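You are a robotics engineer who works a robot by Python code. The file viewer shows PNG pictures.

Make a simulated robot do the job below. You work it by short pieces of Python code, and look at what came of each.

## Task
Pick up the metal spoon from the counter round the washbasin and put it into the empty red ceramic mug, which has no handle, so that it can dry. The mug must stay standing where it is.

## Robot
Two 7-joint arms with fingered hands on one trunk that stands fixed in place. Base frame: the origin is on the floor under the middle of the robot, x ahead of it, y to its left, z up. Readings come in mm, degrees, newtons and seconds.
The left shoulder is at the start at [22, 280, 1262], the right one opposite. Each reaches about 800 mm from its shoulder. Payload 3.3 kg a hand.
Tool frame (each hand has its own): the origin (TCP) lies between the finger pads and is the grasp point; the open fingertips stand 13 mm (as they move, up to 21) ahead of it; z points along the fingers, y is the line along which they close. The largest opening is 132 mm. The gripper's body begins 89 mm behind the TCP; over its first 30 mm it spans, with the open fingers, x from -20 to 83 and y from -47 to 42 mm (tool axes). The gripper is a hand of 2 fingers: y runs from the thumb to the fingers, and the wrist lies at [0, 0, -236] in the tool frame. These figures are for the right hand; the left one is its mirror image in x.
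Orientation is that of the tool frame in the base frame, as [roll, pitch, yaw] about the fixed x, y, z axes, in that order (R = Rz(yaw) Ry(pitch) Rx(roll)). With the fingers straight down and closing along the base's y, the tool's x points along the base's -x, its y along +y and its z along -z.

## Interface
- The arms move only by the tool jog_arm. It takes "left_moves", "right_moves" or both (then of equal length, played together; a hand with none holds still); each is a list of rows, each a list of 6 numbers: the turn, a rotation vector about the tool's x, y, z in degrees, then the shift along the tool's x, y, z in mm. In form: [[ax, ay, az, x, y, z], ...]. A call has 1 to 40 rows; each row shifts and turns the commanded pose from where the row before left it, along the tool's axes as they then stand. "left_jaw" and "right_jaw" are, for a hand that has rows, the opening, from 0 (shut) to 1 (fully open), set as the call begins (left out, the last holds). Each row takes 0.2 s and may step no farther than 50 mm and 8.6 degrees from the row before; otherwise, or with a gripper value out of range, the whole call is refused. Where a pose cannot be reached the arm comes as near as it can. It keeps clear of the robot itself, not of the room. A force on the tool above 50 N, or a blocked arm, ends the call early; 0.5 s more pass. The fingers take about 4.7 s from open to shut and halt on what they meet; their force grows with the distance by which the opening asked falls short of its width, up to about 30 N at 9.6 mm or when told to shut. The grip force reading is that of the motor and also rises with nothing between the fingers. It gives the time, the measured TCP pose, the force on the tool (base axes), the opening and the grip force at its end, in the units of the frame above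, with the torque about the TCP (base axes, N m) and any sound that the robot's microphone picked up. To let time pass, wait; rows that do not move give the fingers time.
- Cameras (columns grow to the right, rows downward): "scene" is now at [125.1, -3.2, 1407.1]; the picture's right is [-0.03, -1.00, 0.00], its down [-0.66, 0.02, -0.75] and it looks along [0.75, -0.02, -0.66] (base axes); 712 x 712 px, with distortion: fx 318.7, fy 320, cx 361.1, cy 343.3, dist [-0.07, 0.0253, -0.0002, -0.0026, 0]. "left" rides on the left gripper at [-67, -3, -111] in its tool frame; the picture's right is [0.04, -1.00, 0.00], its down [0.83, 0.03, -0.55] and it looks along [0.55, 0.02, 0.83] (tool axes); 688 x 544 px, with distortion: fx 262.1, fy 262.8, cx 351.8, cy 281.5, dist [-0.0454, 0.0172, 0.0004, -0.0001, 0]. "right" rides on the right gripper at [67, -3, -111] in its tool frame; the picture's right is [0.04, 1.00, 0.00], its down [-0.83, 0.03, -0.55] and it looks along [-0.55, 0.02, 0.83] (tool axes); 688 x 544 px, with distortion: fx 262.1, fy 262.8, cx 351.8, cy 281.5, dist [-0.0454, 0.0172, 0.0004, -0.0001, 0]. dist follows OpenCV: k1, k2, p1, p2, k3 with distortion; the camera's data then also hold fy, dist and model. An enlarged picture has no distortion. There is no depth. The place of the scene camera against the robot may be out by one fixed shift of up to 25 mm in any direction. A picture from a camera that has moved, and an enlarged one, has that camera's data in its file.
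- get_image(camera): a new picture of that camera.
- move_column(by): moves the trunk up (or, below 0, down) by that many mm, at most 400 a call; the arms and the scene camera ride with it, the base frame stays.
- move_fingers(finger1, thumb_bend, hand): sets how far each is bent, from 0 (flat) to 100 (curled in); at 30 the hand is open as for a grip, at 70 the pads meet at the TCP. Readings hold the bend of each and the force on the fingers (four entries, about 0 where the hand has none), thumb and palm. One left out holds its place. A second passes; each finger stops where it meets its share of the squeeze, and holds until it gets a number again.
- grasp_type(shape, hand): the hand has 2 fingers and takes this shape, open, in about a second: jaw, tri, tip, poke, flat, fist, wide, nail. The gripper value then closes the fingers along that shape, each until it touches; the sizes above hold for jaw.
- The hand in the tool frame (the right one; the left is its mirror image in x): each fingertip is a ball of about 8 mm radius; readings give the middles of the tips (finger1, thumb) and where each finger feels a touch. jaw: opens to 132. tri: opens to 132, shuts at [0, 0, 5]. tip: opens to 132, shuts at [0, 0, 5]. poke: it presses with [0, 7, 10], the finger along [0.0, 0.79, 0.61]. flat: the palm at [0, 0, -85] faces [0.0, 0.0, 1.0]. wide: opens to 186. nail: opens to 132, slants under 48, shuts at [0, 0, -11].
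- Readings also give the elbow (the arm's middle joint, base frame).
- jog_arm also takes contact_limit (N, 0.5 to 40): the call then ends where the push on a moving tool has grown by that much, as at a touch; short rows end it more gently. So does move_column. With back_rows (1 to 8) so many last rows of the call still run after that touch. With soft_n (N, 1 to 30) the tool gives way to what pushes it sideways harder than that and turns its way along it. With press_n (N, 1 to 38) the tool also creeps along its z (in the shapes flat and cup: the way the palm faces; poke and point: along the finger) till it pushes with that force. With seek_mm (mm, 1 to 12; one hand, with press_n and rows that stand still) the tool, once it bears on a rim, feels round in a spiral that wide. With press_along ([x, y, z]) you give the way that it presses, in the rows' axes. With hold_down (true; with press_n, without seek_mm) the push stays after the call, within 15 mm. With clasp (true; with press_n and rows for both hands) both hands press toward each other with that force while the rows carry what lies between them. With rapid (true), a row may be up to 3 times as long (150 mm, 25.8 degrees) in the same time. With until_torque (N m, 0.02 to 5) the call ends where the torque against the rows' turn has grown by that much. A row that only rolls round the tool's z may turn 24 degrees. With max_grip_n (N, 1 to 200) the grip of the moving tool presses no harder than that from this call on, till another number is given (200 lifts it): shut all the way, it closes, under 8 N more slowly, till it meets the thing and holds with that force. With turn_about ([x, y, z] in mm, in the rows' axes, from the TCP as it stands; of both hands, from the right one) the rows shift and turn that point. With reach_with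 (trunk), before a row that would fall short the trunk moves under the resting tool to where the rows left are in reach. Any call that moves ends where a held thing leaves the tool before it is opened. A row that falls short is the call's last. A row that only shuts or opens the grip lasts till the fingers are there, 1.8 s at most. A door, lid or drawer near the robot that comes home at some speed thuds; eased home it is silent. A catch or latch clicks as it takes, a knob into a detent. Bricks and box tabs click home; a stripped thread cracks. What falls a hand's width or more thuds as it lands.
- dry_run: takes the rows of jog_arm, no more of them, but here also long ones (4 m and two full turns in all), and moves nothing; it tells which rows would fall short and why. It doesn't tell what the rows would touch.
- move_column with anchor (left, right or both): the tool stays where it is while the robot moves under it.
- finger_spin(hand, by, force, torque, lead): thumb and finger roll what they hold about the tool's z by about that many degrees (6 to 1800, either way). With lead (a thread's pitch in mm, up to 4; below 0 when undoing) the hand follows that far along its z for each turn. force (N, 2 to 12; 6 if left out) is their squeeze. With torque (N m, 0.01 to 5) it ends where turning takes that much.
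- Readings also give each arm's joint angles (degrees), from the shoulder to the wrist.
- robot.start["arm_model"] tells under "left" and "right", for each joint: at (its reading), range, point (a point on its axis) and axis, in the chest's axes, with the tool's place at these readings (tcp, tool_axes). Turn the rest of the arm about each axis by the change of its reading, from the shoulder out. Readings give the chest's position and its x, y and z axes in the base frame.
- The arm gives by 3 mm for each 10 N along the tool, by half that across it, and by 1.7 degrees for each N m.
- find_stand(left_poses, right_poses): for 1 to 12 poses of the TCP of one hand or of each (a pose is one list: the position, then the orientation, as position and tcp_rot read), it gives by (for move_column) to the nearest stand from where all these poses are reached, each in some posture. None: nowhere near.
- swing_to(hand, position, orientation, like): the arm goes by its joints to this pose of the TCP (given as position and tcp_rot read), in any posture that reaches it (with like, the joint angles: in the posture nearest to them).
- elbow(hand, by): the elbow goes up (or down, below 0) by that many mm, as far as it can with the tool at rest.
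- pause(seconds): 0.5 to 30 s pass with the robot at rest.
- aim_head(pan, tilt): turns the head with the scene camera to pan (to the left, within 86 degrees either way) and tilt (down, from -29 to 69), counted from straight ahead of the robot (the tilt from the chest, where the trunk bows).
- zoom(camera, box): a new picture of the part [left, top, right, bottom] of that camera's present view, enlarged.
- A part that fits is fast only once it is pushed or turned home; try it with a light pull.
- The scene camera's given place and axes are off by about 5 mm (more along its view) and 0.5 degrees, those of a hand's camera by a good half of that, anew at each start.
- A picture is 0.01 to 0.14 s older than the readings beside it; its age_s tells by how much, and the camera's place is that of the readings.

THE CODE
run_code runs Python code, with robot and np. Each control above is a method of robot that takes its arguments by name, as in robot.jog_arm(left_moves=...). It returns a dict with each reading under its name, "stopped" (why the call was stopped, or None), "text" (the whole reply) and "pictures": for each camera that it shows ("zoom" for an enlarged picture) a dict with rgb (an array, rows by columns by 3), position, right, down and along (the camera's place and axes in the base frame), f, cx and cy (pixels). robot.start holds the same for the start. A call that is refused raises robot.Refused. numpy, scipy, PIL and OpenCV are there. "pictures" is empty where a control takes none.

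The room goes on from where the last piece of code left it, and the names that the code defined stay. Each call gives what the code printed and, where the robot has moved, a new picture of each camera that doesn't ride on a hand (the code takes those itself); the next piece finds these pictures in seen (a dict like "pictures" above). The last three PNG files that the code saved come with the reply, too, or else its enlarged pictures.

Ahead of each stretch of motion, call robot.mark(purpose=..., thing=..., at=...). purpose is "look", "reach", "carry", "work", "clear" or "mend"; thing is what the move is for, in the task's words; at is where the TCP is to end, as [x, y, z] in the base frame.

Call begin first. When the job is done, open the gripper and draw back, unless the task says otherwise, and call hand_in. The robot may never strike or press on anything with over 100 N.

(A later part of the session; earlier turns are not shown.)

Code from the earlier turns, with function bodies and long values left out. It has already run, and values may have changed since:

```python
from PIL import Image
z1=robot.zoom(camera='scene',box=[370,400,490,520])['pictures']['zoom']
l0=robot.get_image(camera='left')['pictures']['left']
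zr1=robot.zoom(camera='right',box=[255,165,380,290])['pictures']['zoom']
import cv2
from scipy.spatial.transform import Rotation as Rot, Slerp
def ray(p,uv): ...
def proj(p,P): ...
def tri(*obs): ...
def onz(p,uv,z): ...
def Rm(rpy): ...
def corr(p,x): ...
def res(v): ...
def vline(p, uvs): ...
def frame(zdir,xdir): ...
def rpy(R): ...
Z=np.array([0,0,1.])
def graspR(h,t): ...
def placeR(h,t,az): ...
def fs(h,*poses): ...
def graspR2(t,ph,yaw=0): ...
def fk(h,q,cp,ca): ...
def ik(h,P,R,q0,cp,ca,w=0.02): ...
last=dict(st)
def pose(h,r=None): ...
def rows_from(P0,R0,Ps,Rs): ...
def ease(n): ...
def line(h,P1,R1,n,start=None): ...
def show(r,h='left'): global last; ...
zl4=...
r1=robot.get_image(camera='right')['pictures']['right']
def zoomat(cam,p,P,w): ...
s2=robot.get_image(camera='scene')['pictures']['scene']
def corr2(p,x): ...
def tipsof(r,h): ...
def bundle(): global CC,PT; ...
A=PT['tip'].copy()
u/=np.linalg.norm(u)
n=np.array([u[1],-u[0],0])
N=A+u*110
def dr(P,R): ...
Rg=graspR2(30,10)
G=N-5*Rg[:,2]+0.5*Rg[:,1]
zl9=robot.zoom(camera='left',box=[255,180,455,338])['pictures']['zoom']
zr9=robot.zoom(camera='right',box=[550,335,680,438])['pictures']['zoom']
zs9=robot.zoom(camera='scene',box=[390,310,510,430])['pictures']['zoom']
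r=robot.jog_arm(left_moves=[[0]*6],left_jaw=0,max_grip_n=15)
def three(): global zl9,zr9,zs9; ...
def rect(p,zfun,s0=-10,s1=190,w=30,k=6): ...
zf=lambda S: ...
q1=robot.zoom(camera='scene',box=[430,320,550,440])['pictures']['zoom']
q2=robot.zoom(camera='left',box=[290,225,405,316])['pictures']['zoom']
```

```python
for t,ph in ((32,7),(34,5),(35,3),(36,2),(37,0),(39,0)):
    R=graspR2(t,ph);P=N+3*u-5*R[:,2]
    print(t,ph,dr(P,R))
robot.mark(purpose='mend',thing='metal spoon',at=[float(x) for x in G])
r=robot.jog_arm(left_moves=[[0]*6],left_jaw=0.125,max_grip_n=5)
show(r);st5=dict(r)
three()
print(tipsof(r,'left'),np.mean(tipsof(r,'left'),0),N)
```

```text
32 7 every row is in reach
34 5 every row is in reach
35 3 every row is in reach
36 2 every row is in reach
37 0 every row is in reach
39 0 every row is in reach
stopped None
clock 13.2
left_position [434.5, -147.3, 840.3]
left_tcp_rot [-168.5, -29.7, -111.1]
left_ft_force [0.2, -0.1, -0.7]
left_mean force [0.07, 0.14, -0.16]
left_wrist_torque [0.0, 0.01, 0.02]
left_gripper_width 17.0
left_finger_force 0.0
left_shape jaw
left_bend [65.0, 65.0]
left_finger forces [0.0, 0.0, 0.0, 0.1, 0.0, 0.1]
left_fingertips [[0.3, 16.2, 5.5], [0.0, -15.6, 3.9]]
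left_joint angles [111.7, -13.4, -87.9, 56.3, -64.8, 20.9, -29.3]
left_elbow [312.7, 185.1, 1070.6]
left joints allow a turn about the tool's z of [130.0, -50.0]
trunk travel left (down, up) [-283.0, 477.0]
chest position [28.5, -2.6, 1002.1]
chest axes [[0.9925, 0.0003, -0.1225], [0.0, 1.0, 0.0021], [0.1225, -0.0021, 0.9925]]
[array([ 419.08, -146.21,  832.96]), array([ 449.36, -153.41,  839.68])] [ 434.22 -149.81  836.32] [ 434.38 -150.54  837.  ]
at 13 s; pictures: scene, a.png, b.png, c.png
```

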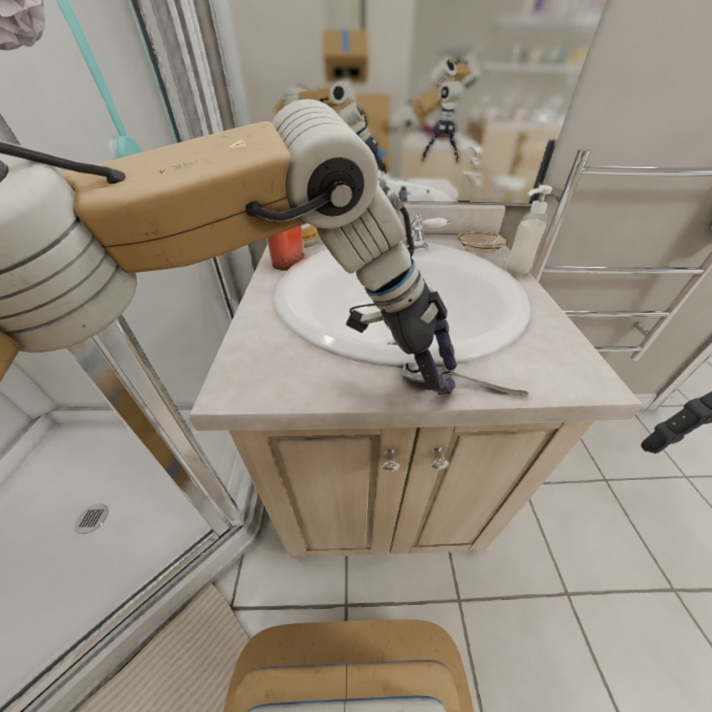

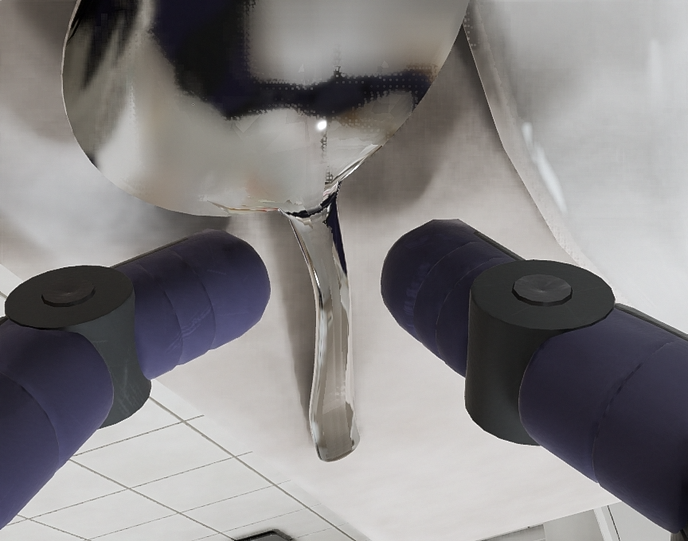

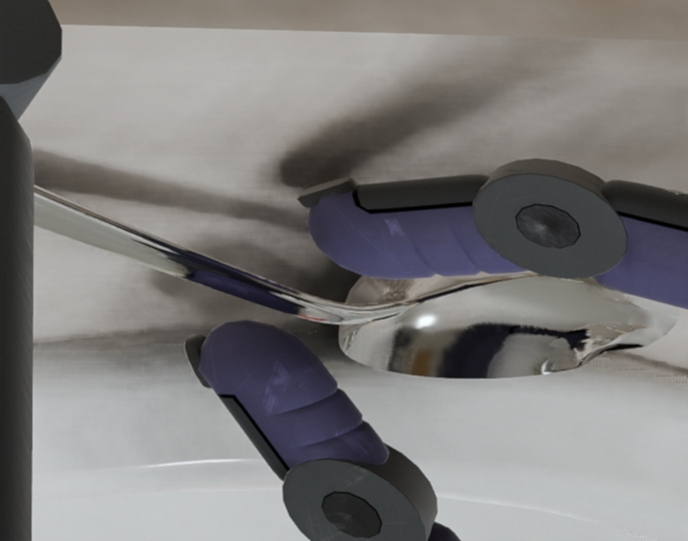

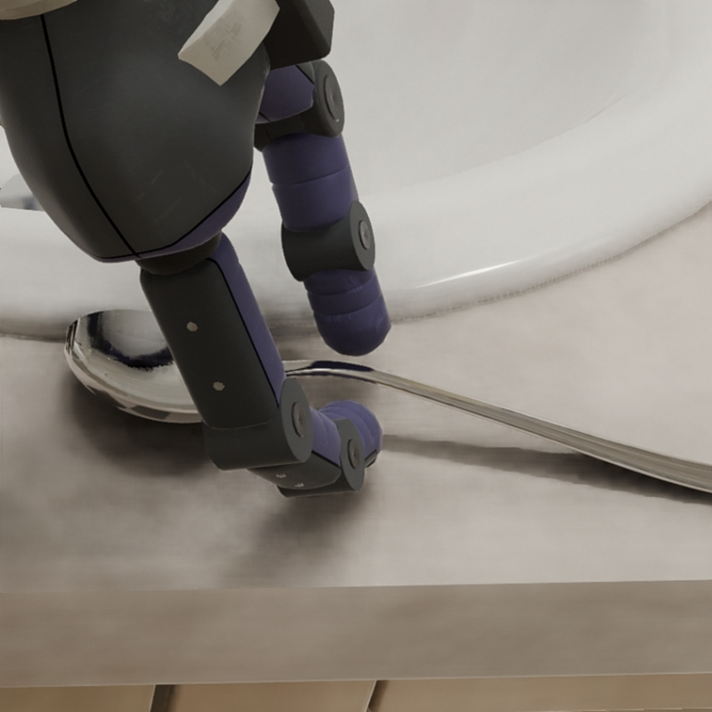

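```python
three()
```

```text
at 13 s; pictures: a.png, b.png, c.png
```

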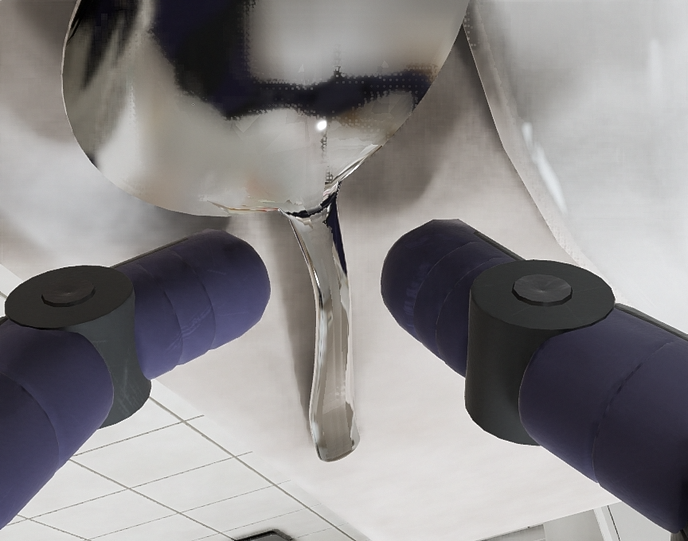

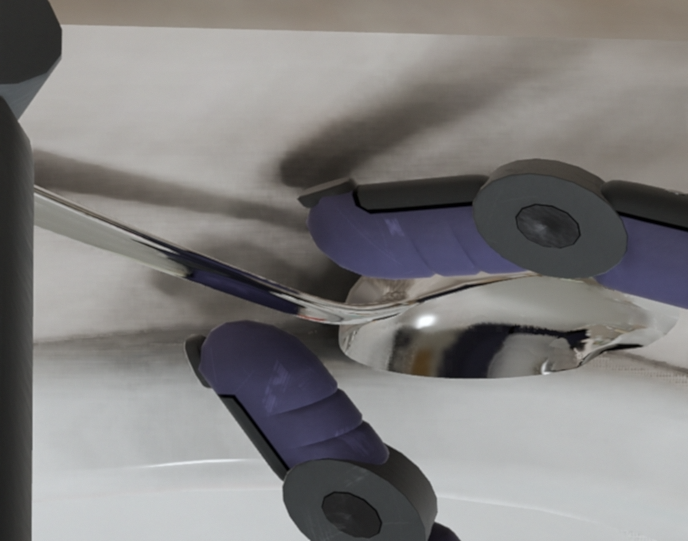

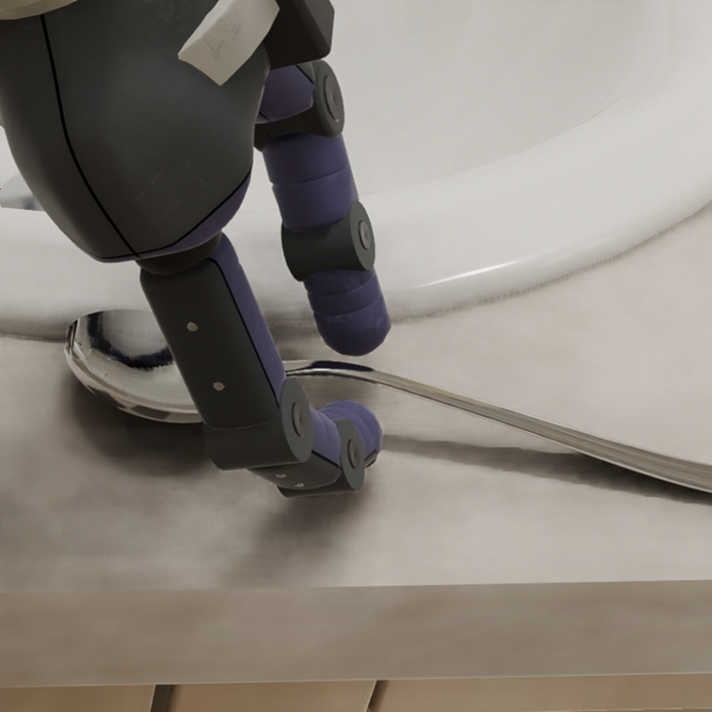

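```python
N2=np.array([436.0,-147.2,837.5])
Rg=graspR2(37,0);G=N2-4.6*Rg[:,2]+0.3*Rg[:,1]
robot.mark(purpose='mend',thing='metal spoon',at=[float(x) for x in G])
rows=line('left',G,Rg,5)
r=robot.jog_arm(left_moves=rows)
show(r);st6=dict(r)
three()
print(G,tipsof(r,'left'),np.mean(tipsof(r,'left'),0),N2)
```

```text
stopped None
clock 15.1
left_position [437.5, -144.2, 840.6]
left_tcp_rot [179.7, -37.0, -104.9]
left_ft_force [-0.6, 0.0, 0.1]
left_wrist_torque [-0.02, 0.0, 0.0]
left_gripper_width 17.0
left_finger_force 0.0
left_shape jaw
left_bend [65.0, 65.0]
left_finger forces [0.0, 0.1, 0.1, 0.0, 0.0, 0.0]
left_fingertips [[0.3, 16.2, 5.5], [0.0, -15.6, 3.9]]
left_joint angles [116.8, -13.2, -110.4, 53.0, -38.9, 47.9, -12.0]
left_elbow [311.2, 185.3, 1086.1]
left joints allow a turn about the tool's z of [90.0, -40.0]
trunk travel left (down, up) [-283.0, 477.0]
chest position [29.3, -1.3, 1001.7]
chest axes [[0.9925, 0.0002, -0.1222], [0.0, 1.0, 0.002], [0.1222, -0.002, 0.9925]]
[ 436.44 -144.45  841.17] [array([ 420.92, -143.41,  836.46]), array([ 451.94, -150.52,  837.42])] [ 436.43 -146.96  836.94] [ 436.  -147.2  837.5]
at 15 s; pictures: scene, a.png, b.png, c.png
```

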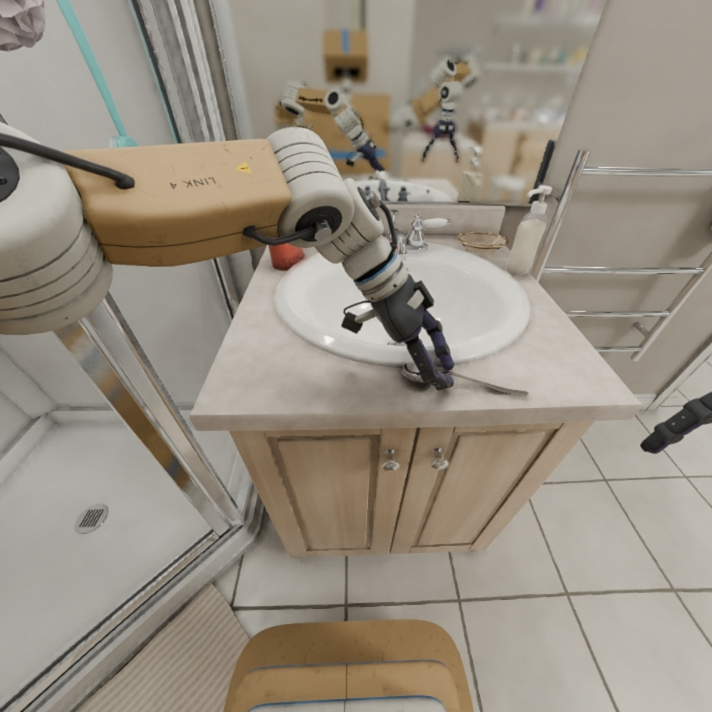

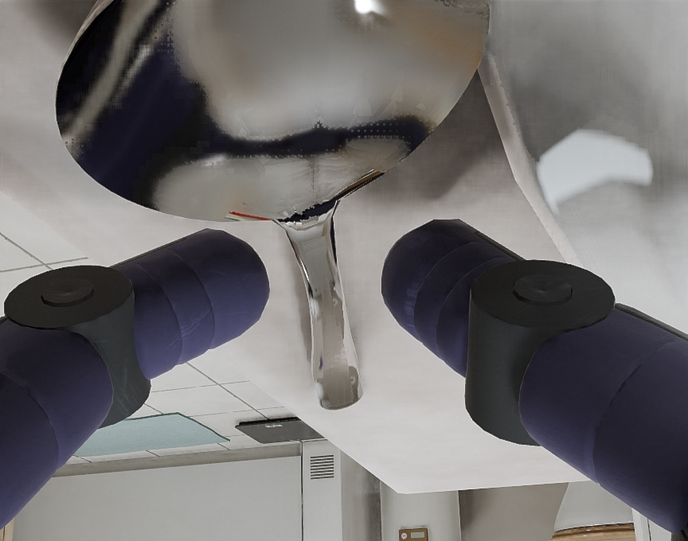

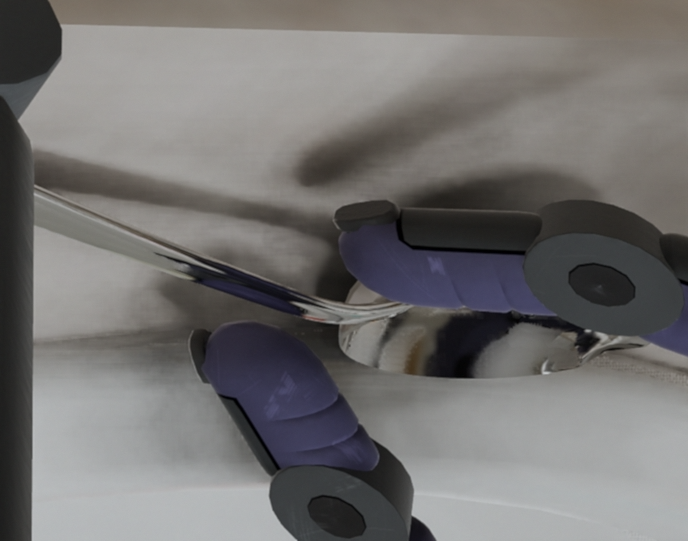

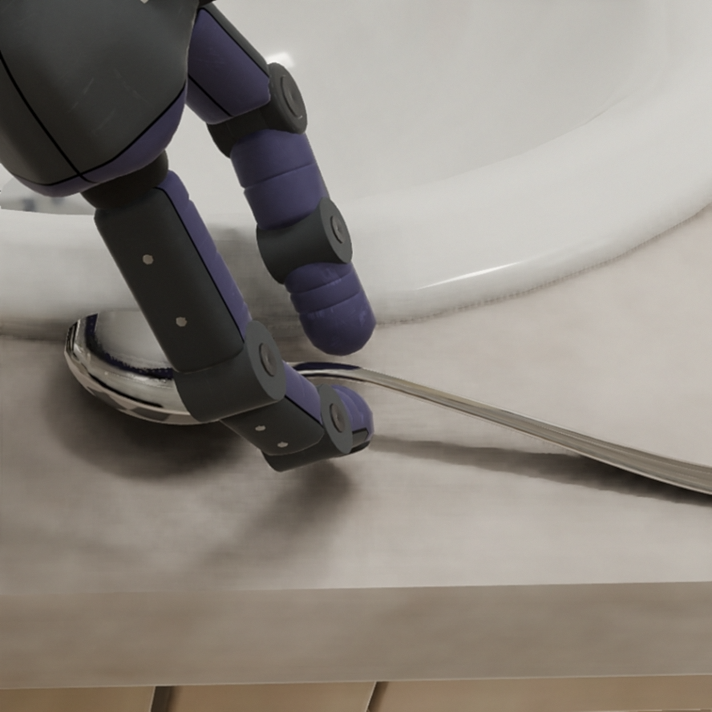

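```python
r=robot.jog_arm(left_moves=[[0]*6],left_jaw=0.018,max_grip_n=5)
show(r);st7=dict(r)
three()
```

```text
stopped None
clock 16.4
left_position [437.5, -144.4, 840.7]
left_tcp_rot [179.7, -36.9, -104.9]
left_ft_force [-0.5, -0.4, -0.1]
left_mean force [-0.07, 0.07, 0.12]
left_wrist_torque [0.03, -0.03, -0.01]
left_gripper_width 2.5
left_finger_force 5.1
left_shape jaw
left_bend [70.0, 69.0]
left_finger forces [4.8, 0.0, 0.1, 0.0, 4.9, 0.1]
left_fingertips [[-0.2, 8.6, 5.3], [-0.4, -9.5, 3.8]]
left_touch [[-0.1, 2.6, 4.7], [0.1, -2.9, 4.6]]
left_joint angles [116.8, -13.2, -110.4, 53.0, -38.9, 47.8, -12.0]
left_elbow [311.2, 185.3, 1086.1]
left joints allow a turn about the tool's z of [90.0, -40.0]
trunk travel left (down, up) [-283.0, 477.0]
chest position [29.2, -1.4, 1001.7]
chest axes [[0.9925, 0.0003, -0.1221], [0.0, 1.0, 0.0021], [0.1221, -0.0021, 0.9925]]
at 16 s; pictures: scene, a.png, b.png, c.png
```

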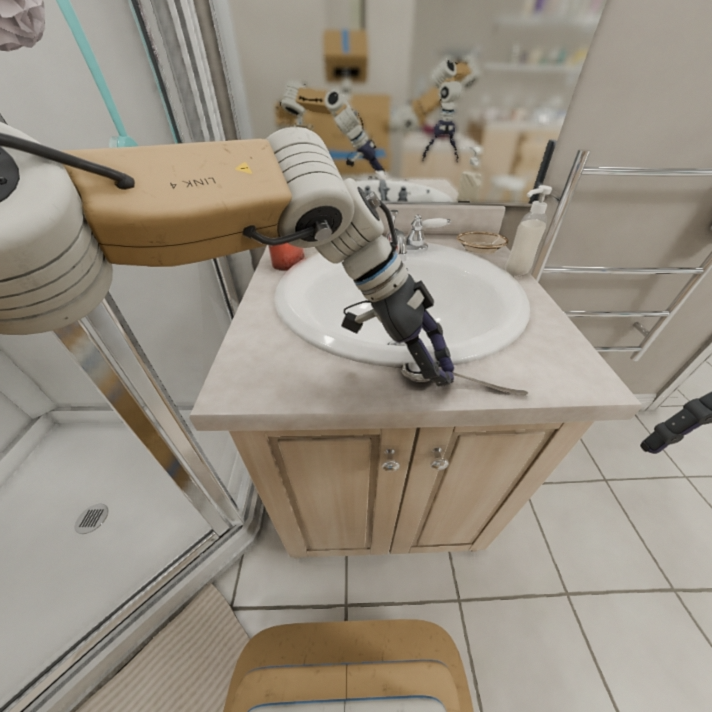

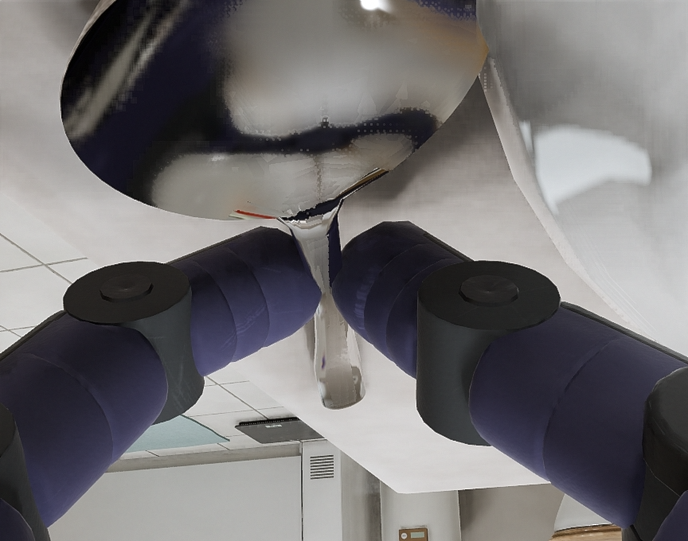

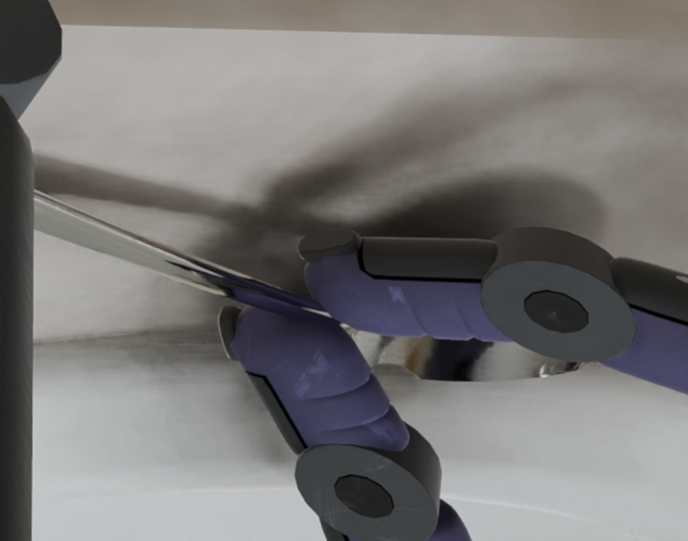

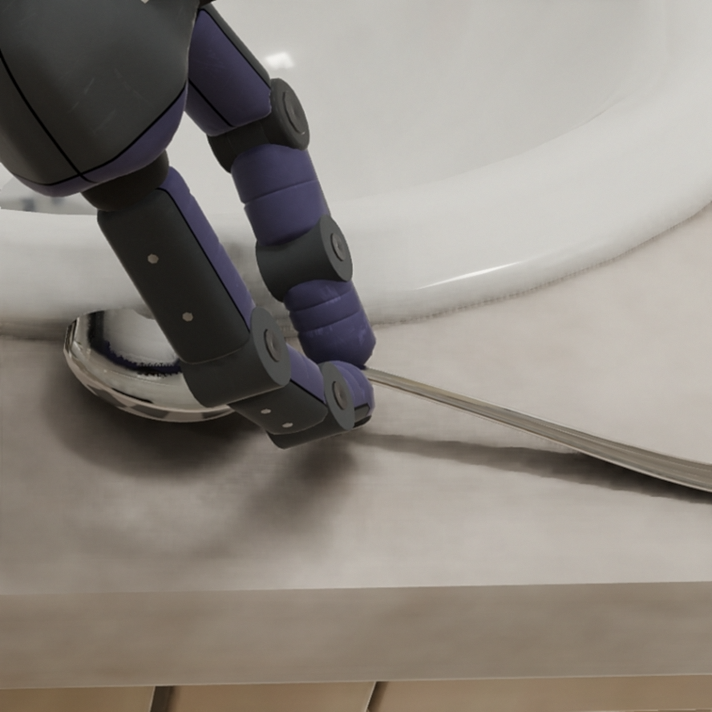

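```python
P0,R0=pose('left')
T=P0+[3,12,50]
robot.mark(purpose='carry',thing='metal spoon',at=[float(x) for x in T])
r=robot.jog_arm(left_moves=line('left',T,None,6))
show(r);st8=dict(r)
zl10=robot.zoom(camera='left',box=[255,180,455,338])['pictures']['zoom']
r3=robot.get_image(camera='right')['pictures']['right']
zs10=robot.zoom(camera='scene',box=[380,270,550,440])['pictures']['zoom']
for p,nm in ((zl10,'a'),(r3,'b'),(zs10,'c')):
    Image.fromarray(p['rgb']).save(nm+'.png')
```

```text
stopped stopped in row 5 (left hand): the held thing left the tool; the commanded pose is now the measured one
clock 17.7
left_position [439.1, -134.6, 881.8]
left_tcp_rot [179.7, -36.9, -104.9]
left_ft_force [0.1, 0.8, 0.7]
left_wrist_torque [0.01, 0.03, -0.01]
left_gripper_width 0.1
left_finger_force 5.2
left_shape jaw
left_bend [71.0, 71.0]
left_finger forces [0.0, 0.0, 0.1, 0.1, 0.1, 0.0]
left_fingertips [[-0.2, 5.7, 5.0], [0.4, -6.7, 3.9]]
left_joint angles [121.5, -11.9, -109.5, 52.5, -40.8, 52.3, -11.4]
left_elbow [301.6, 195.3, 1106.7]
left joints allow a turn about the tool's z of [130.0, -30.0]
trunk travel left (down, up) [-284.0, 477.0]
chest position [29.1, -1.3, 1001.7]
chest axes [[0.9925, 0.0002, -0.122], [0.0, 1.0, 0.002], [0.122, -0.0019, 0.9925]]
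at 18 s; pictures: scene, a.png, b.png, c.png
```

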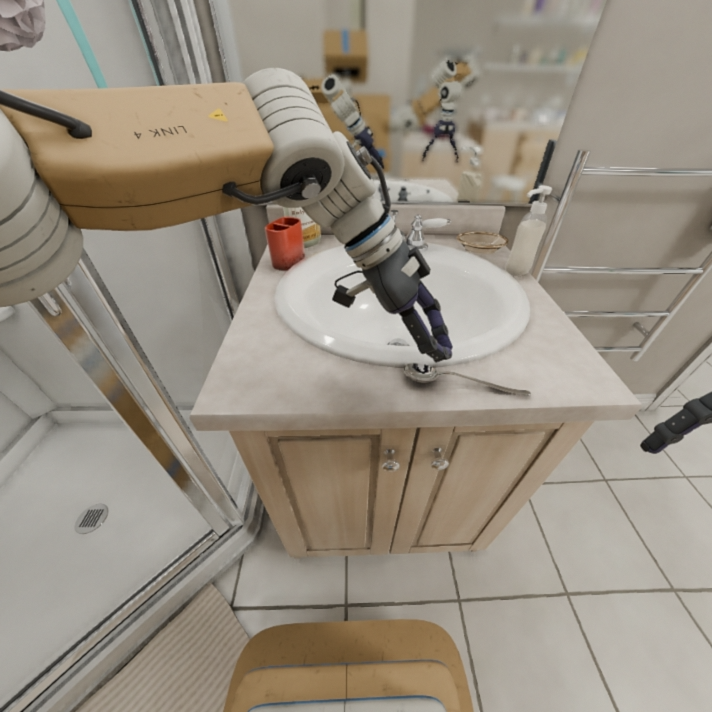

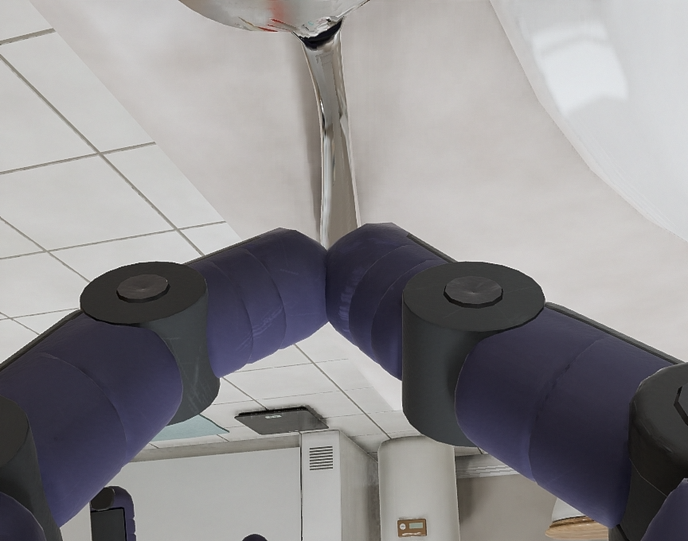

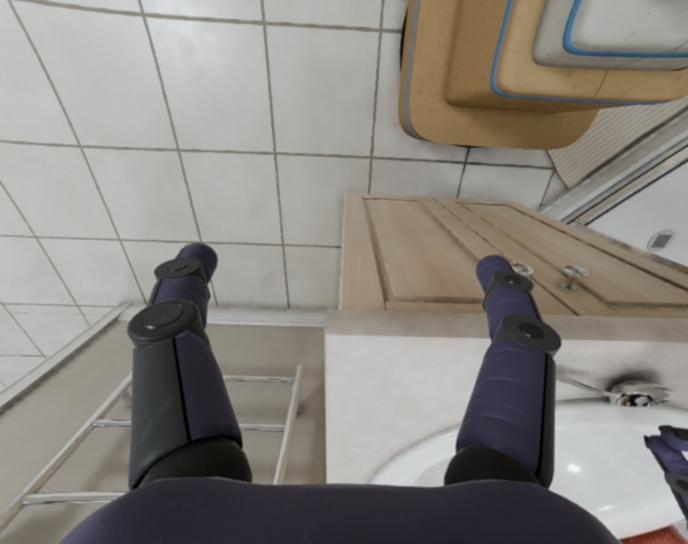

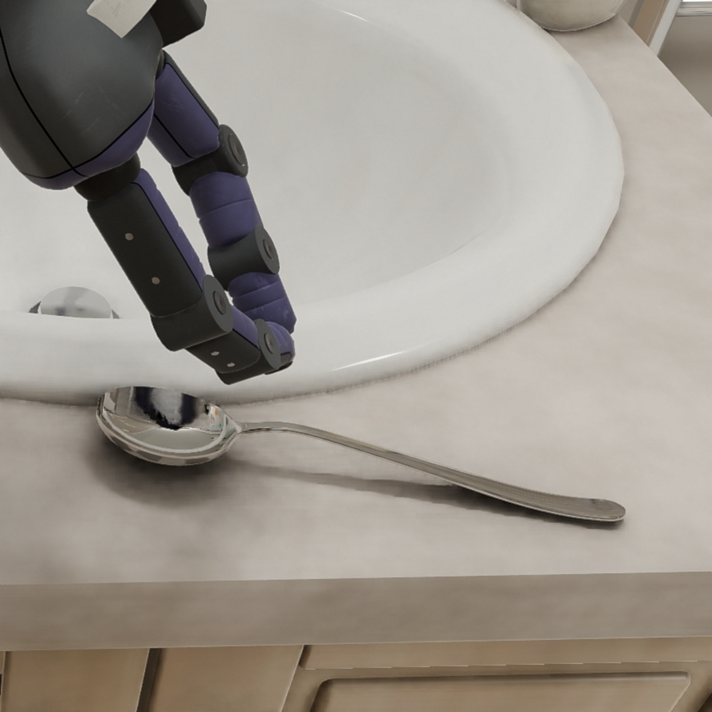

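```python
def gR(t,ph,yawdeg):
    uu=np.array([np.cos(np.radians(yawdeg)),np.sin(np.radians(yawdeg)),0]);t=np.radians(t)
    R=frame(-Z*np.cos(t)-uu*np.sin(t),-uu)
    return Rot.from_rotvec(-uu*np.radians(ph)).as_matrix()@R
for t in (0,8):
  for y in (-70,-50,-30,-10,10):
    R=gR(t,0,80)
    print(t,y,dr([436,y,835],R)[:170])
l4=robot.get_image(camera='left')['pictures']['left']
zl11=robot.zoom(camera='left',box=[225,85,485,290])['pictures']['zoom']
zr11=robot.zoom(camera='right',box=[550,335,680,438])['pictures']['zoom']
Image.fromarray(zl11['rgb']).save('a.png');Image.fromarray(zr11['rgb']).save('b.png')
```

```text
0 -70 left hand would fall short: row 1 (row 1: the arm would meet the robot's body; short by 72.0 mm and 34.0 degrees; no clear posture reaches the last pose from here; it doe
0 -50 left hand would fall short: row 1 (row 1: the arm would meet the robot's body; short by 84.0 mm and 33.0 degrees; no clear posture reaches the last pose from here; it doe
0 -30 left hand would fall short: row 1 (row 1: the arm would meet the robot's body; short by 94.0 mm and 30.0 degrees; no clear posture reaches the last pose from here; it doe
0 -10 left hand would fall short: row 1 (row 1: the arm would meet the robot's body; short by 97.0 mm and 27.0 degrees; the last pose is in reach with the trunk moved by -200.0
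0 10 left hand would fall short: row 1 (row 1: the arm would meet the robot's body; short by 82.0 mm and 20.0 degrees; the last pose is in reach with the trunk moved by -200.0
8 -70 left hand would fall short: row 1 (row 1: the arm would meet the robot's body; short by 66.0 mm and 24.0 degrees; no clear posture reaches the last pose from here; it doe
8 -50 left hand would fall short: row 1 (row 1: the arm would meet the robot's body; short by 71.0 mm and 22.0 degrees; no clear posture reaches the last pose from here; it doe
8 -30 left hand would fall short: row 1 (row 1: the arm would meet the robot's body; short by 59.0 mm and 14.0 degrees; the last pose is in reach with the trunk moved by -150.0
8 -10 every row is in reach
8 10 every row is in reach
at 18 s; pictures: scene, a.png, b.png
```

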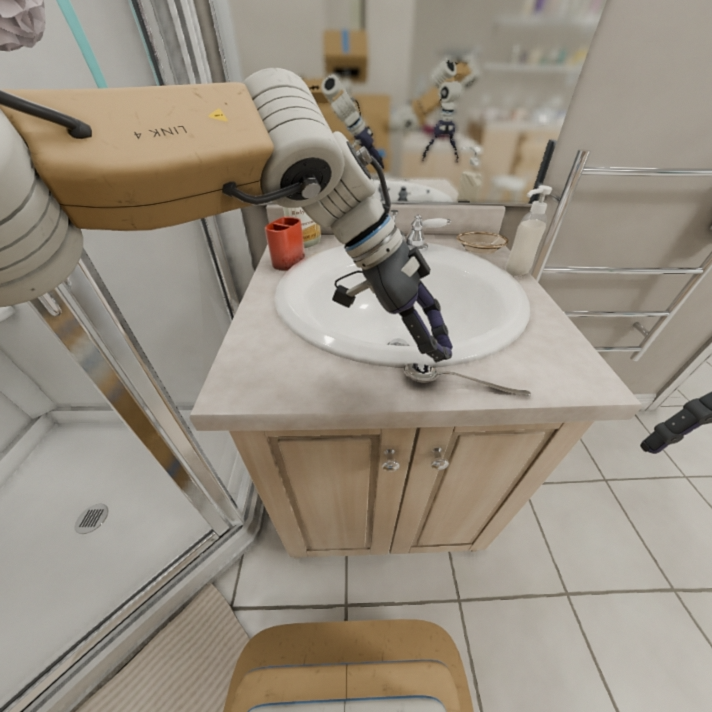

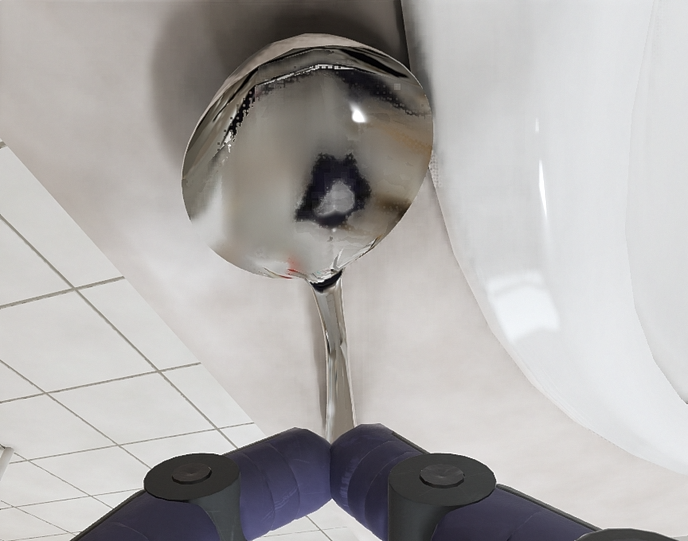

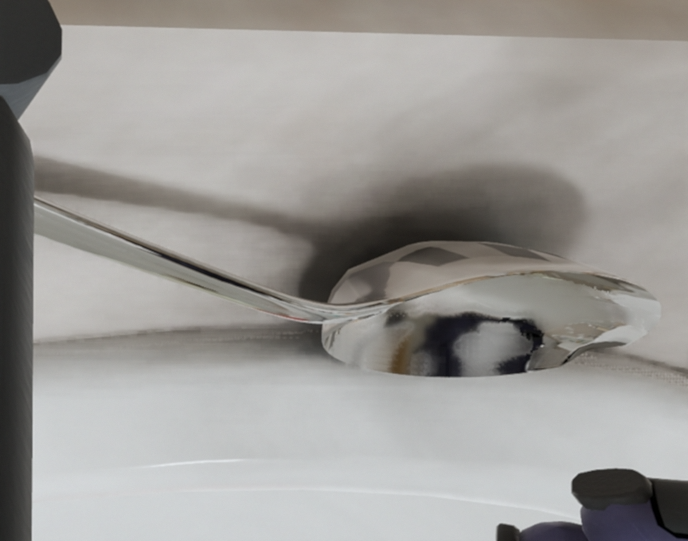

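```python
zl11c=corr2(zl11,CC['l']);zr11c=corr2(zr11,CC['r']);zs10c=corr2(zs10,CC['s'])
nk,e=tri((zl11c,(325,279)),(zr11c,(362,313)),(zs10c,(236,428)));print(nk,e)
tp=onz(zs10c,(625,513),822.5);print(tp)
u=nk-tp;u[2]=0;u/=np.linalg.norm(u);A=tp;n=np.array([u[1],-u[0],0]);print(u)
N3=nk-19*u;N3[2]=837.3
P0,R0=pose('left')
T=N3+[0,0,22]
robot.mark(purpose='mend',thing='metal spoon',at=[float(x) for x in T])
r=robot.grasp_type(shape='nail',hand='left');show(r)
```

```text
[ 438.89 -136.23  835.33] [1.59 0.68 1.91]
[ 407.51 -261.66  822.5 ]
[0.24 0.97 0.  ]
stopped None
clock 18.6
left_position [439.0, -134.9, 881.5]
left_tcp_rot [179.6, -36.9, -104.9]
left_ft_force [-0.4, -0.4, 0.7]
left_wrist_torque [0.0, -0.02, -0.01]
left_gripper_width 123.0
left_finger_force 0.1
left_shape nail
left_bend [32.0, 33.0]
left_finger forces [0.1, 0.0, 0.0, 0.1, 0.0, 0.1]
left_fingertips [[0.1, 69.5, 7.3], [0.4, -70.7, 6.3]]
left_joint angles [121.5, -12.0, -109.5, 52.5, -40.7, 52.3, -11.4]
left_elbow [301.6, 195.3, 1106.7]
trunk travel left (down, up) [-284.0, 477.0]
chest position [29.2, -1.4, 1001.7]
chest axes [[0.9925, 0.0003, -0.122], [0.0, 1.0, 0.0021], [0.122, -0.002, 0.9925]]
at 19 s; pictures: scene
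```

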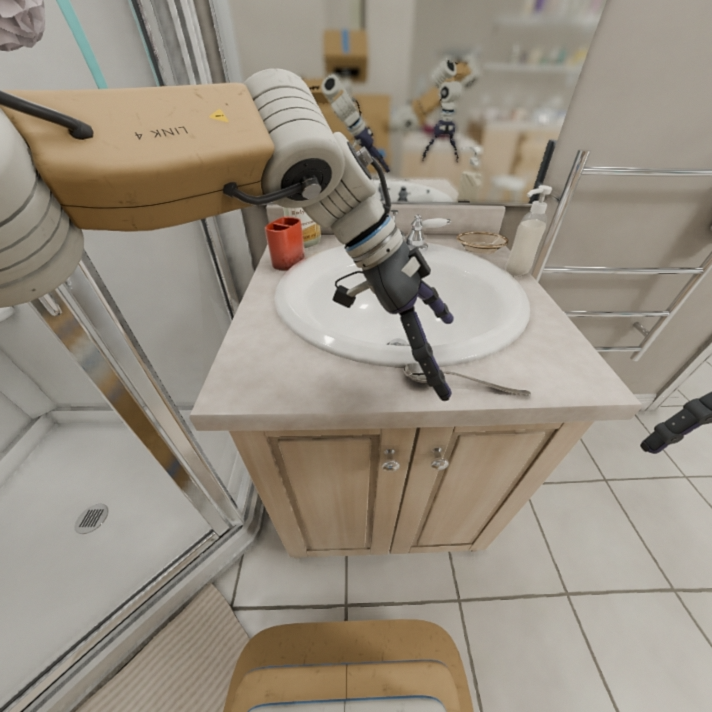

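```python
yawS=np.degrees(np.arctan2(u[1],u[0]))
Rg=gR(39,2,yawS)
T=N3-4*u+[0,0,14]
print(dr(N3+11*Rg[:,2],Rg),N3+11*Rg[:,2])
robot.mark(purpose='mend',thing='metal spoon',at=[float(x) for x in T])
r=robot.jog_arm(left_moves=line('left',T,Rg,18),left_jaw=0.098,max_grip_n=10)
show(r);st9=dict(r)
three()
print(tipsof(r,'left'),np.mean(tipsof(r,'left'),0),N3)
```

```text
every row is in reach [ 432.89 -161.45  828.76]
stopped None
clock 22.4
left_position [433.3, -157.8, 851.0]
left_tcp_rot [-177.4, -38.8, -105.5]
left_ft_force [0.7, 0.1, -0.4]
left_wrist_torque [0.01, -0.02, 0.01]
left_gripper_width 13.4
left_finger_force 0.1
left_shape nail
left_bend [71.0, 56.0]
left_finger forces [0.0, 0.0, 0.1, 0.1, 0.1, 0.0]
left_fingertips [[0.0, 15.2, -11.5], [-0.3, -15.4, -10.4]]
left_joint angles [116.8, -11.4, -106.4, 57.8, -38.8, 41.5, -10.4]
left_elbow [310.5, 196.9, 1088.2]
left joints allow a turn about the tool's z of [110.0, -80.0]
trunk travel left (down, up) [-284.0, 477.0]
chest position [29.2, -1.4, 1001.7]
chest axes [[0.9925, 0.0003, -0.122], [0.0, 1.0, 0.0021], [0.122, -0.0021, 0.9925]]
[array([ 419.97, -147.08,  859.42]), array([ 449.59, -154.86,  859.45])] [ 434.78 -150.97  859.43] [ 434.28 -154.66  837.3 ]
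at 22 s; pictures: scene, a.png, b.png, c.png
```

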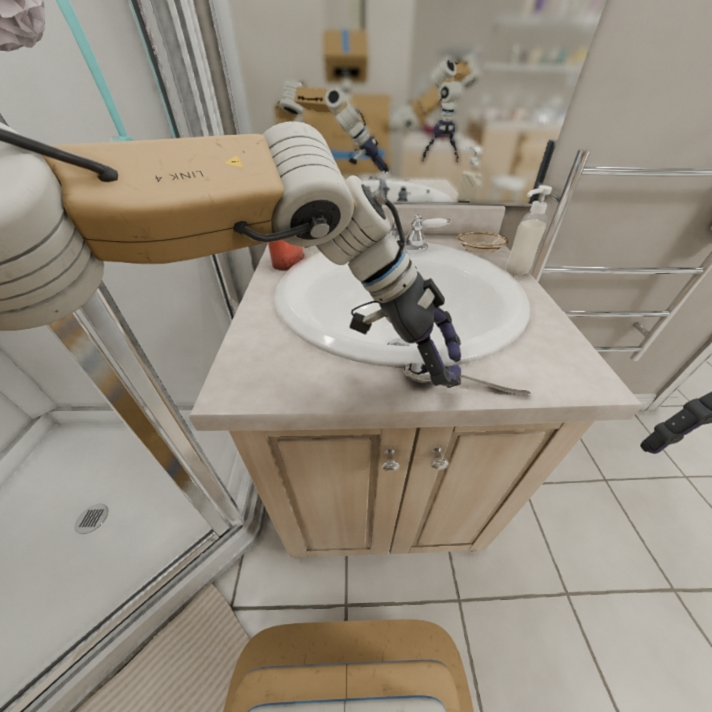

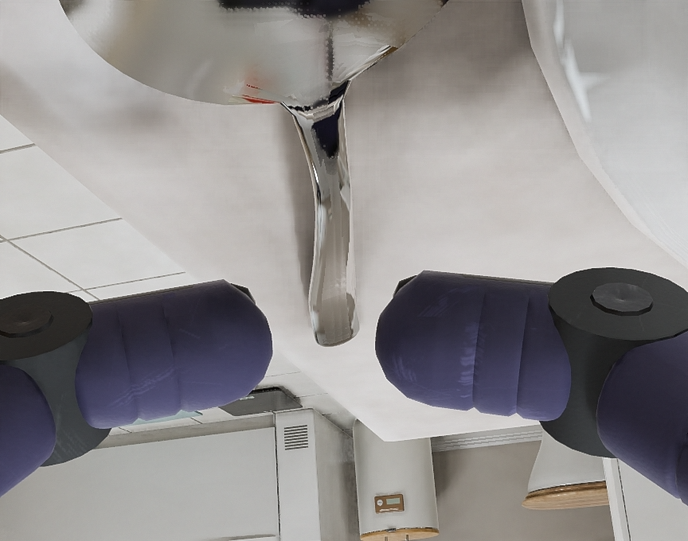

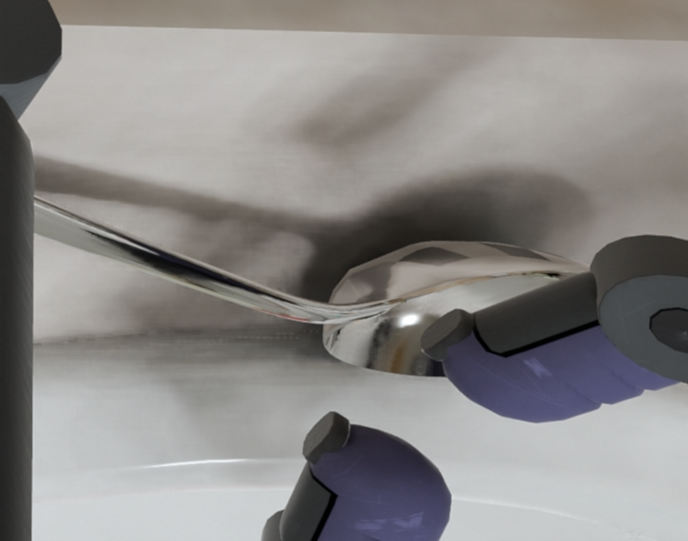

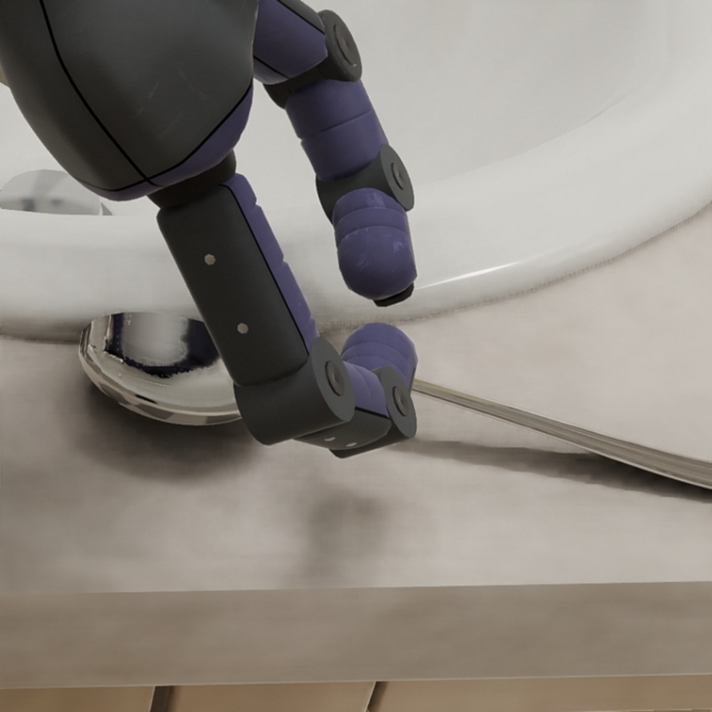

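```python
q1=robot.zoom(camera='right',box=[588,380,688,459])['pictures']['zoom']
q2=robot.zoom(camera='left',box=[290,235,410,330])['pictures']['zoom']
q3=robot.zoom(camera='scene',box=[422,335,482,395])['pictures']['zoom']
P0,R0=pose('left')
for c,p,nm in (('r',q1,'a'),('l',q2,'b'),('s',q3,'c')):
    im=p['rgb'].copy();pc=corr2(p,CC[c])
    for t in tipsof(last,'left'):
        o=proj(pc,t);print(c,o)
        for k,col in enumerate([(255,0,0),(0,255,0),(0,200,255)]):
            e=proj(pc,t+8*R0[:,k]);cv2.line(im,tuple(int(x) for x in o),tuple(int(x) for x in e),col,1)
            print('   ',k,(e-o)/8)
    Image.fromarray(im).save(nm+'.png')
```

```text
r [396.85 172.39]
    0 [0.28 3.62]
    1 [ 6.57 -5.22]
    2 [-10.33  -6.38]
r [200.76 311.59]
    0 [-0.32  3.8 ]
    1 [ 5.75 -4.6 ]
    2 [-9.18 -6.33]
l [149.55 227.  ]
    0 [ 1.44 10.52]
    1 [-12.8    0.43]
    2 [ 1.42 -6.44]
l [542.94 203.04]
    0 [-0.36 10.63]
    1 [-12.88   0.44]
    2 [-1.26 -6.27]
s [368.3  411.33]
    0 [ 8.29 -2.71]
    1 [-0.02  6.55]
    2 [4.29 5.52]
s [370.99 230.58]
    0 [ 7.86 -2.8 ]
    1 [-0.01  5.9 ]
    2 [4.07 5.41]
at 22 s; pictures: a.png, b.png, c.png
```

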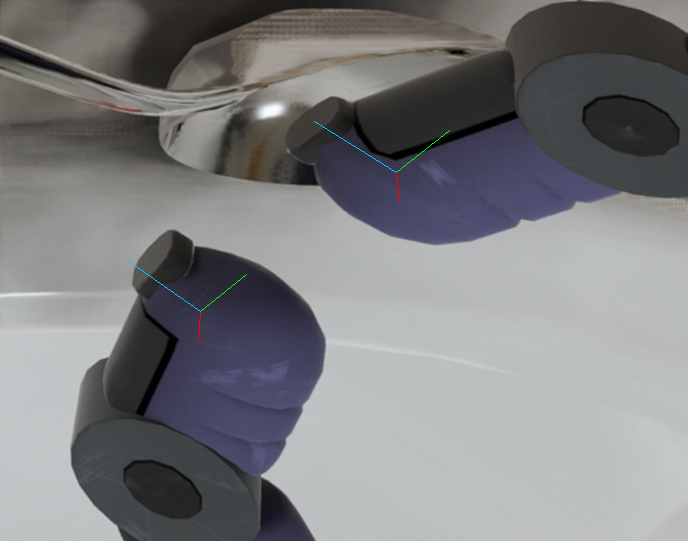

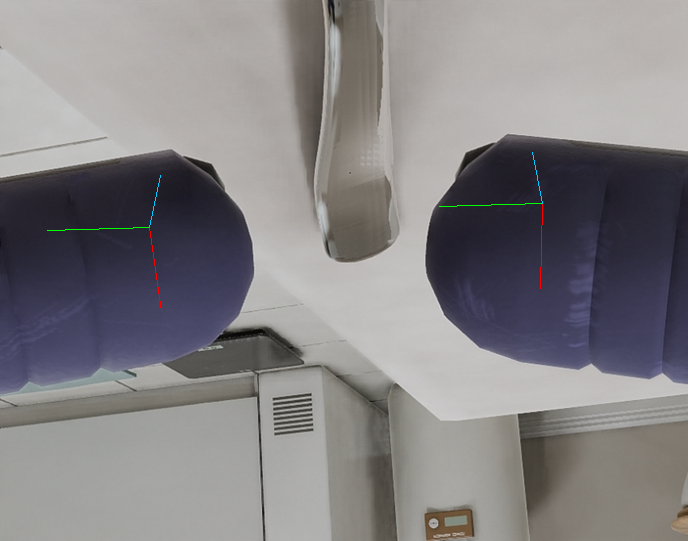

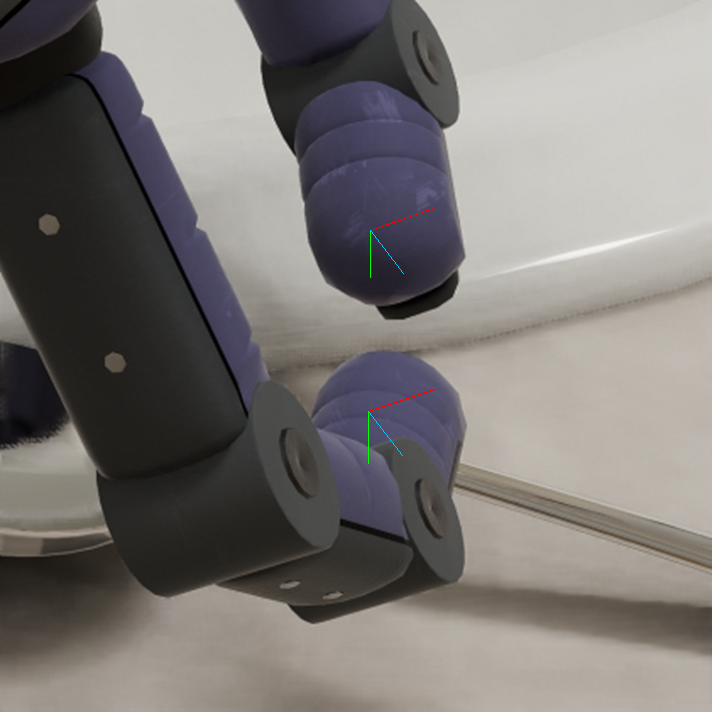

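```python
z1c=corr2(z1,CC['s']);s2c=corr2(s2,CC['s'])
print(np.array([onz(z1c,uv,817.5) for uv in [(0,246),(90,254),(260,255),(350,238),(450,207),(550,152)]]))
print(np.array([onz(s2c,uv,817.5) for uv in [(380,364),(340,356),(300,336),(280,315)]]))
print(np.array([onz(corr2(zr1,CC['r']),uv,817.5) for uv in [(687,383),(600,362),(420,350),(300,365),(200,395)]]))
def spline_rows(h,keys,n,tip=np.zeros(3),start=None):
    # keys: list of (u, point, R); smooth path of a tool point
    from scipy.interpolate import PchipInterpolator
    P0,R0=start or pose(h)
    us=[0]+[k[0] for k in keys];Ps=[P0+R0@tip]+[np.array(k[1],float) for k in keys]
    Rs=[R0]+[k[2] for k in keys]
    e=np.clip(ease(n),0,1)
    Pi=PchipInterpolator(us,np.array(Ps))(e);Ri=Slerp(us,Rot.from_matrix(Rs))(e).as_matrix()
    Ti=[p-R@tip for p,R in zip(Pi,Ri)]
    return rows_from(P0,R0,Ti,Ri),Ti,Ri
BALL=np.array([0,0,-11.])
B1=nk-10*u;B1[2]=837
keys=[(0.12,B1,gR(38,2,yawS)),(0.25,[437,-122,837],gR(33,2,80)),(0.5,[432,-68,837],gR(23,1,85)),(1,[432,40,837],gR(6,0,88))]
rows,Ti,Ri=spline_rows('left',keys,26,BALL)
print(np.array([t+R@BALL for t,R in zip(Ti,Ri)]))
print(robot.dry_run(left_moves=rows)['text'])
```

```text
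[[ 470.72  -48.35  817.5 ]
 [ 466.63  -81.44  817.5 ]
 [ 464.74 -144.28  817.5 ]
 [ 471.   -179.01  817.5 ]
 [ 483.27 -219.55  817.5 ]
 [ 506.69 -264.39  817.5 ]]
[[475.16 -56.56 817.5 ]
 [494.02   4.05 817.5 ]
 [543.74  71.42 817.5 ]
 [603.85 114.4  817.5 ]]
[[ 476.32  -27.36  817.5 ]
 [ 467.93  -65.87  817.5 ]
 [ 465.56 -142.69  817.5 ]
 [ 474.76 -193.87  817.5 ]
 [ 491.03 -237.98  817.5 ]]
[[ 434.98 -150.91  855.05]
 [ 435.39 -150.39  849.3 ]
 [ 435.84 -149.3   843.21]
 [ 436.25 -147.56  838.35]
 [ 436.53 -145.06  837.  ]
 [ 436.76 -139.33  837.  ]
 [ 436.94 -130.55  837.  ]
 [ 437.   -121.12  837.  ]
 [ 436.46 -111.62  837.  ]
 [ 435.27 -101.27  837.  ]
 [ 433.8   -90.35  837.  ]
 [ 432.54  -79.15  837.  ]
 [ 432.    -68.    837.  ]
 [ 432.    -57.01  837.  ]
 [ 432.    -46.11  837.  ]
 [ 432.    -35.41  837.  ]
 [ 432.    -24.99  837.  ]
 [ 432.    -14.96  837.  ]
 [ 432.     -5.4   837.  ]
 [ 432.      3.57  837.  ]
 [ 432.     11.88  837.  ]
 [ 432.     19.42  837.  ]
 [ 432.     26.1   837.  ]
 [ 432.     31.82  837.  ]
 [ 432.     36.49  837.  ]
 [ 432.     40.    837.  ]]
every row is in reach
left fingertips at the last pose, as now bent (base frame): [[417.0, 40.0, 836.0], [447.0, 38.0, 836.0]]
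at 22 s; pictures: scene
```

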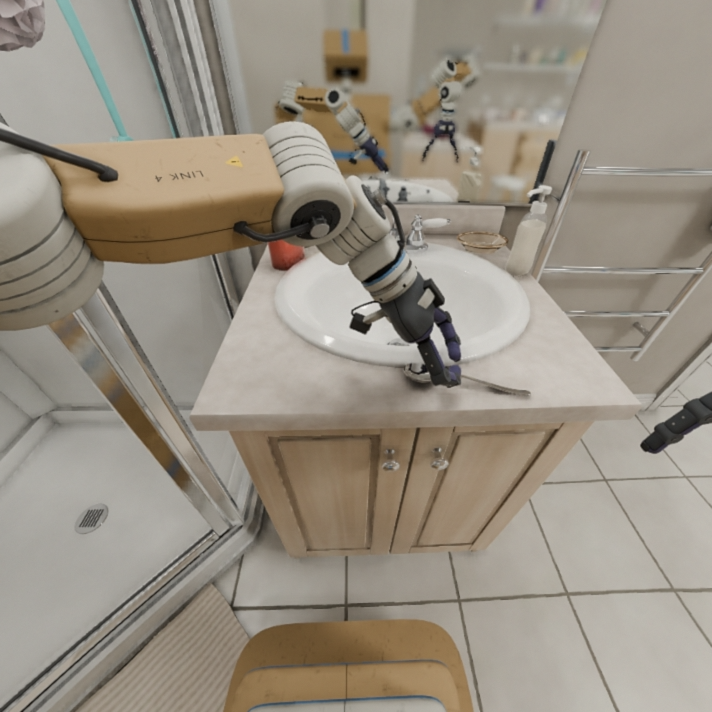

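```python
q1=robot.zoom(camera='left',box=[380,220,600,394])['pictures']['zoom']
q2=robot.zoom(camera='right',box=[330,380,490,506])['pictures']['zoom']
foot=np.array([onz(z1c,uv,817.5) for uv in [(0,246),(90,254),(260,255),(350,238),(450,207),(550,152),(620,88)]]+[onz(s2c,uv,817.5) for uv in [(380,364),(340,356),(300,336),(280,315)]]+[onz(corr2(r1,CC['r']),uv,817.5) for uv in [(400,292),(372,315),(359,345),(365,370)]]+[onz(corr2(l0,CC['l']),uv,817.5) for uv in [(412,10),(420,55),(440,100)]])
el=cv2.fitEllipse(foot[:,:2].astype(np.float32));print(el)
th=np.radians(np.arange(0,360,2));a=np.radians(el[2])
def ell(inset,z):
    x=(el[1][0]/2-inset)*np.cos(th);y=(el[1][1]/2-inset)*np.sin(th)
    return np.stack([el[0][0]+x*np.cos(a)-y*np.sin(a),el[0][1]+x*np.sin(a)+y*np.cos(a),np.full_like(x,z)],1)
for c,p,nm in (('l',q1,'a'),('r',q2,'b')):
    im=p['rgb'].copy();pc=corr2(p,CC[c])
    for ins,z,col in ((0,817.5,(255,0,0)),(12,827.5,(0,200,0)),(12,837.5,(0,0,255))):
        E=ell(ins,z);E=E[(E-pc['position'])@pc['along']>50]
        for o in proj(pc,E): cv2.circle(im,tuple(int(x) for x in o),1,col,-1)
    Image.fromarray(im).save(nm+'.png')
```

```text
((702.00537109375, -112.62272644042969), (475.1394958496094, 503.7077941894531), 169.59893798828125)
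at 22 s; pictures: a.png, b.png
```

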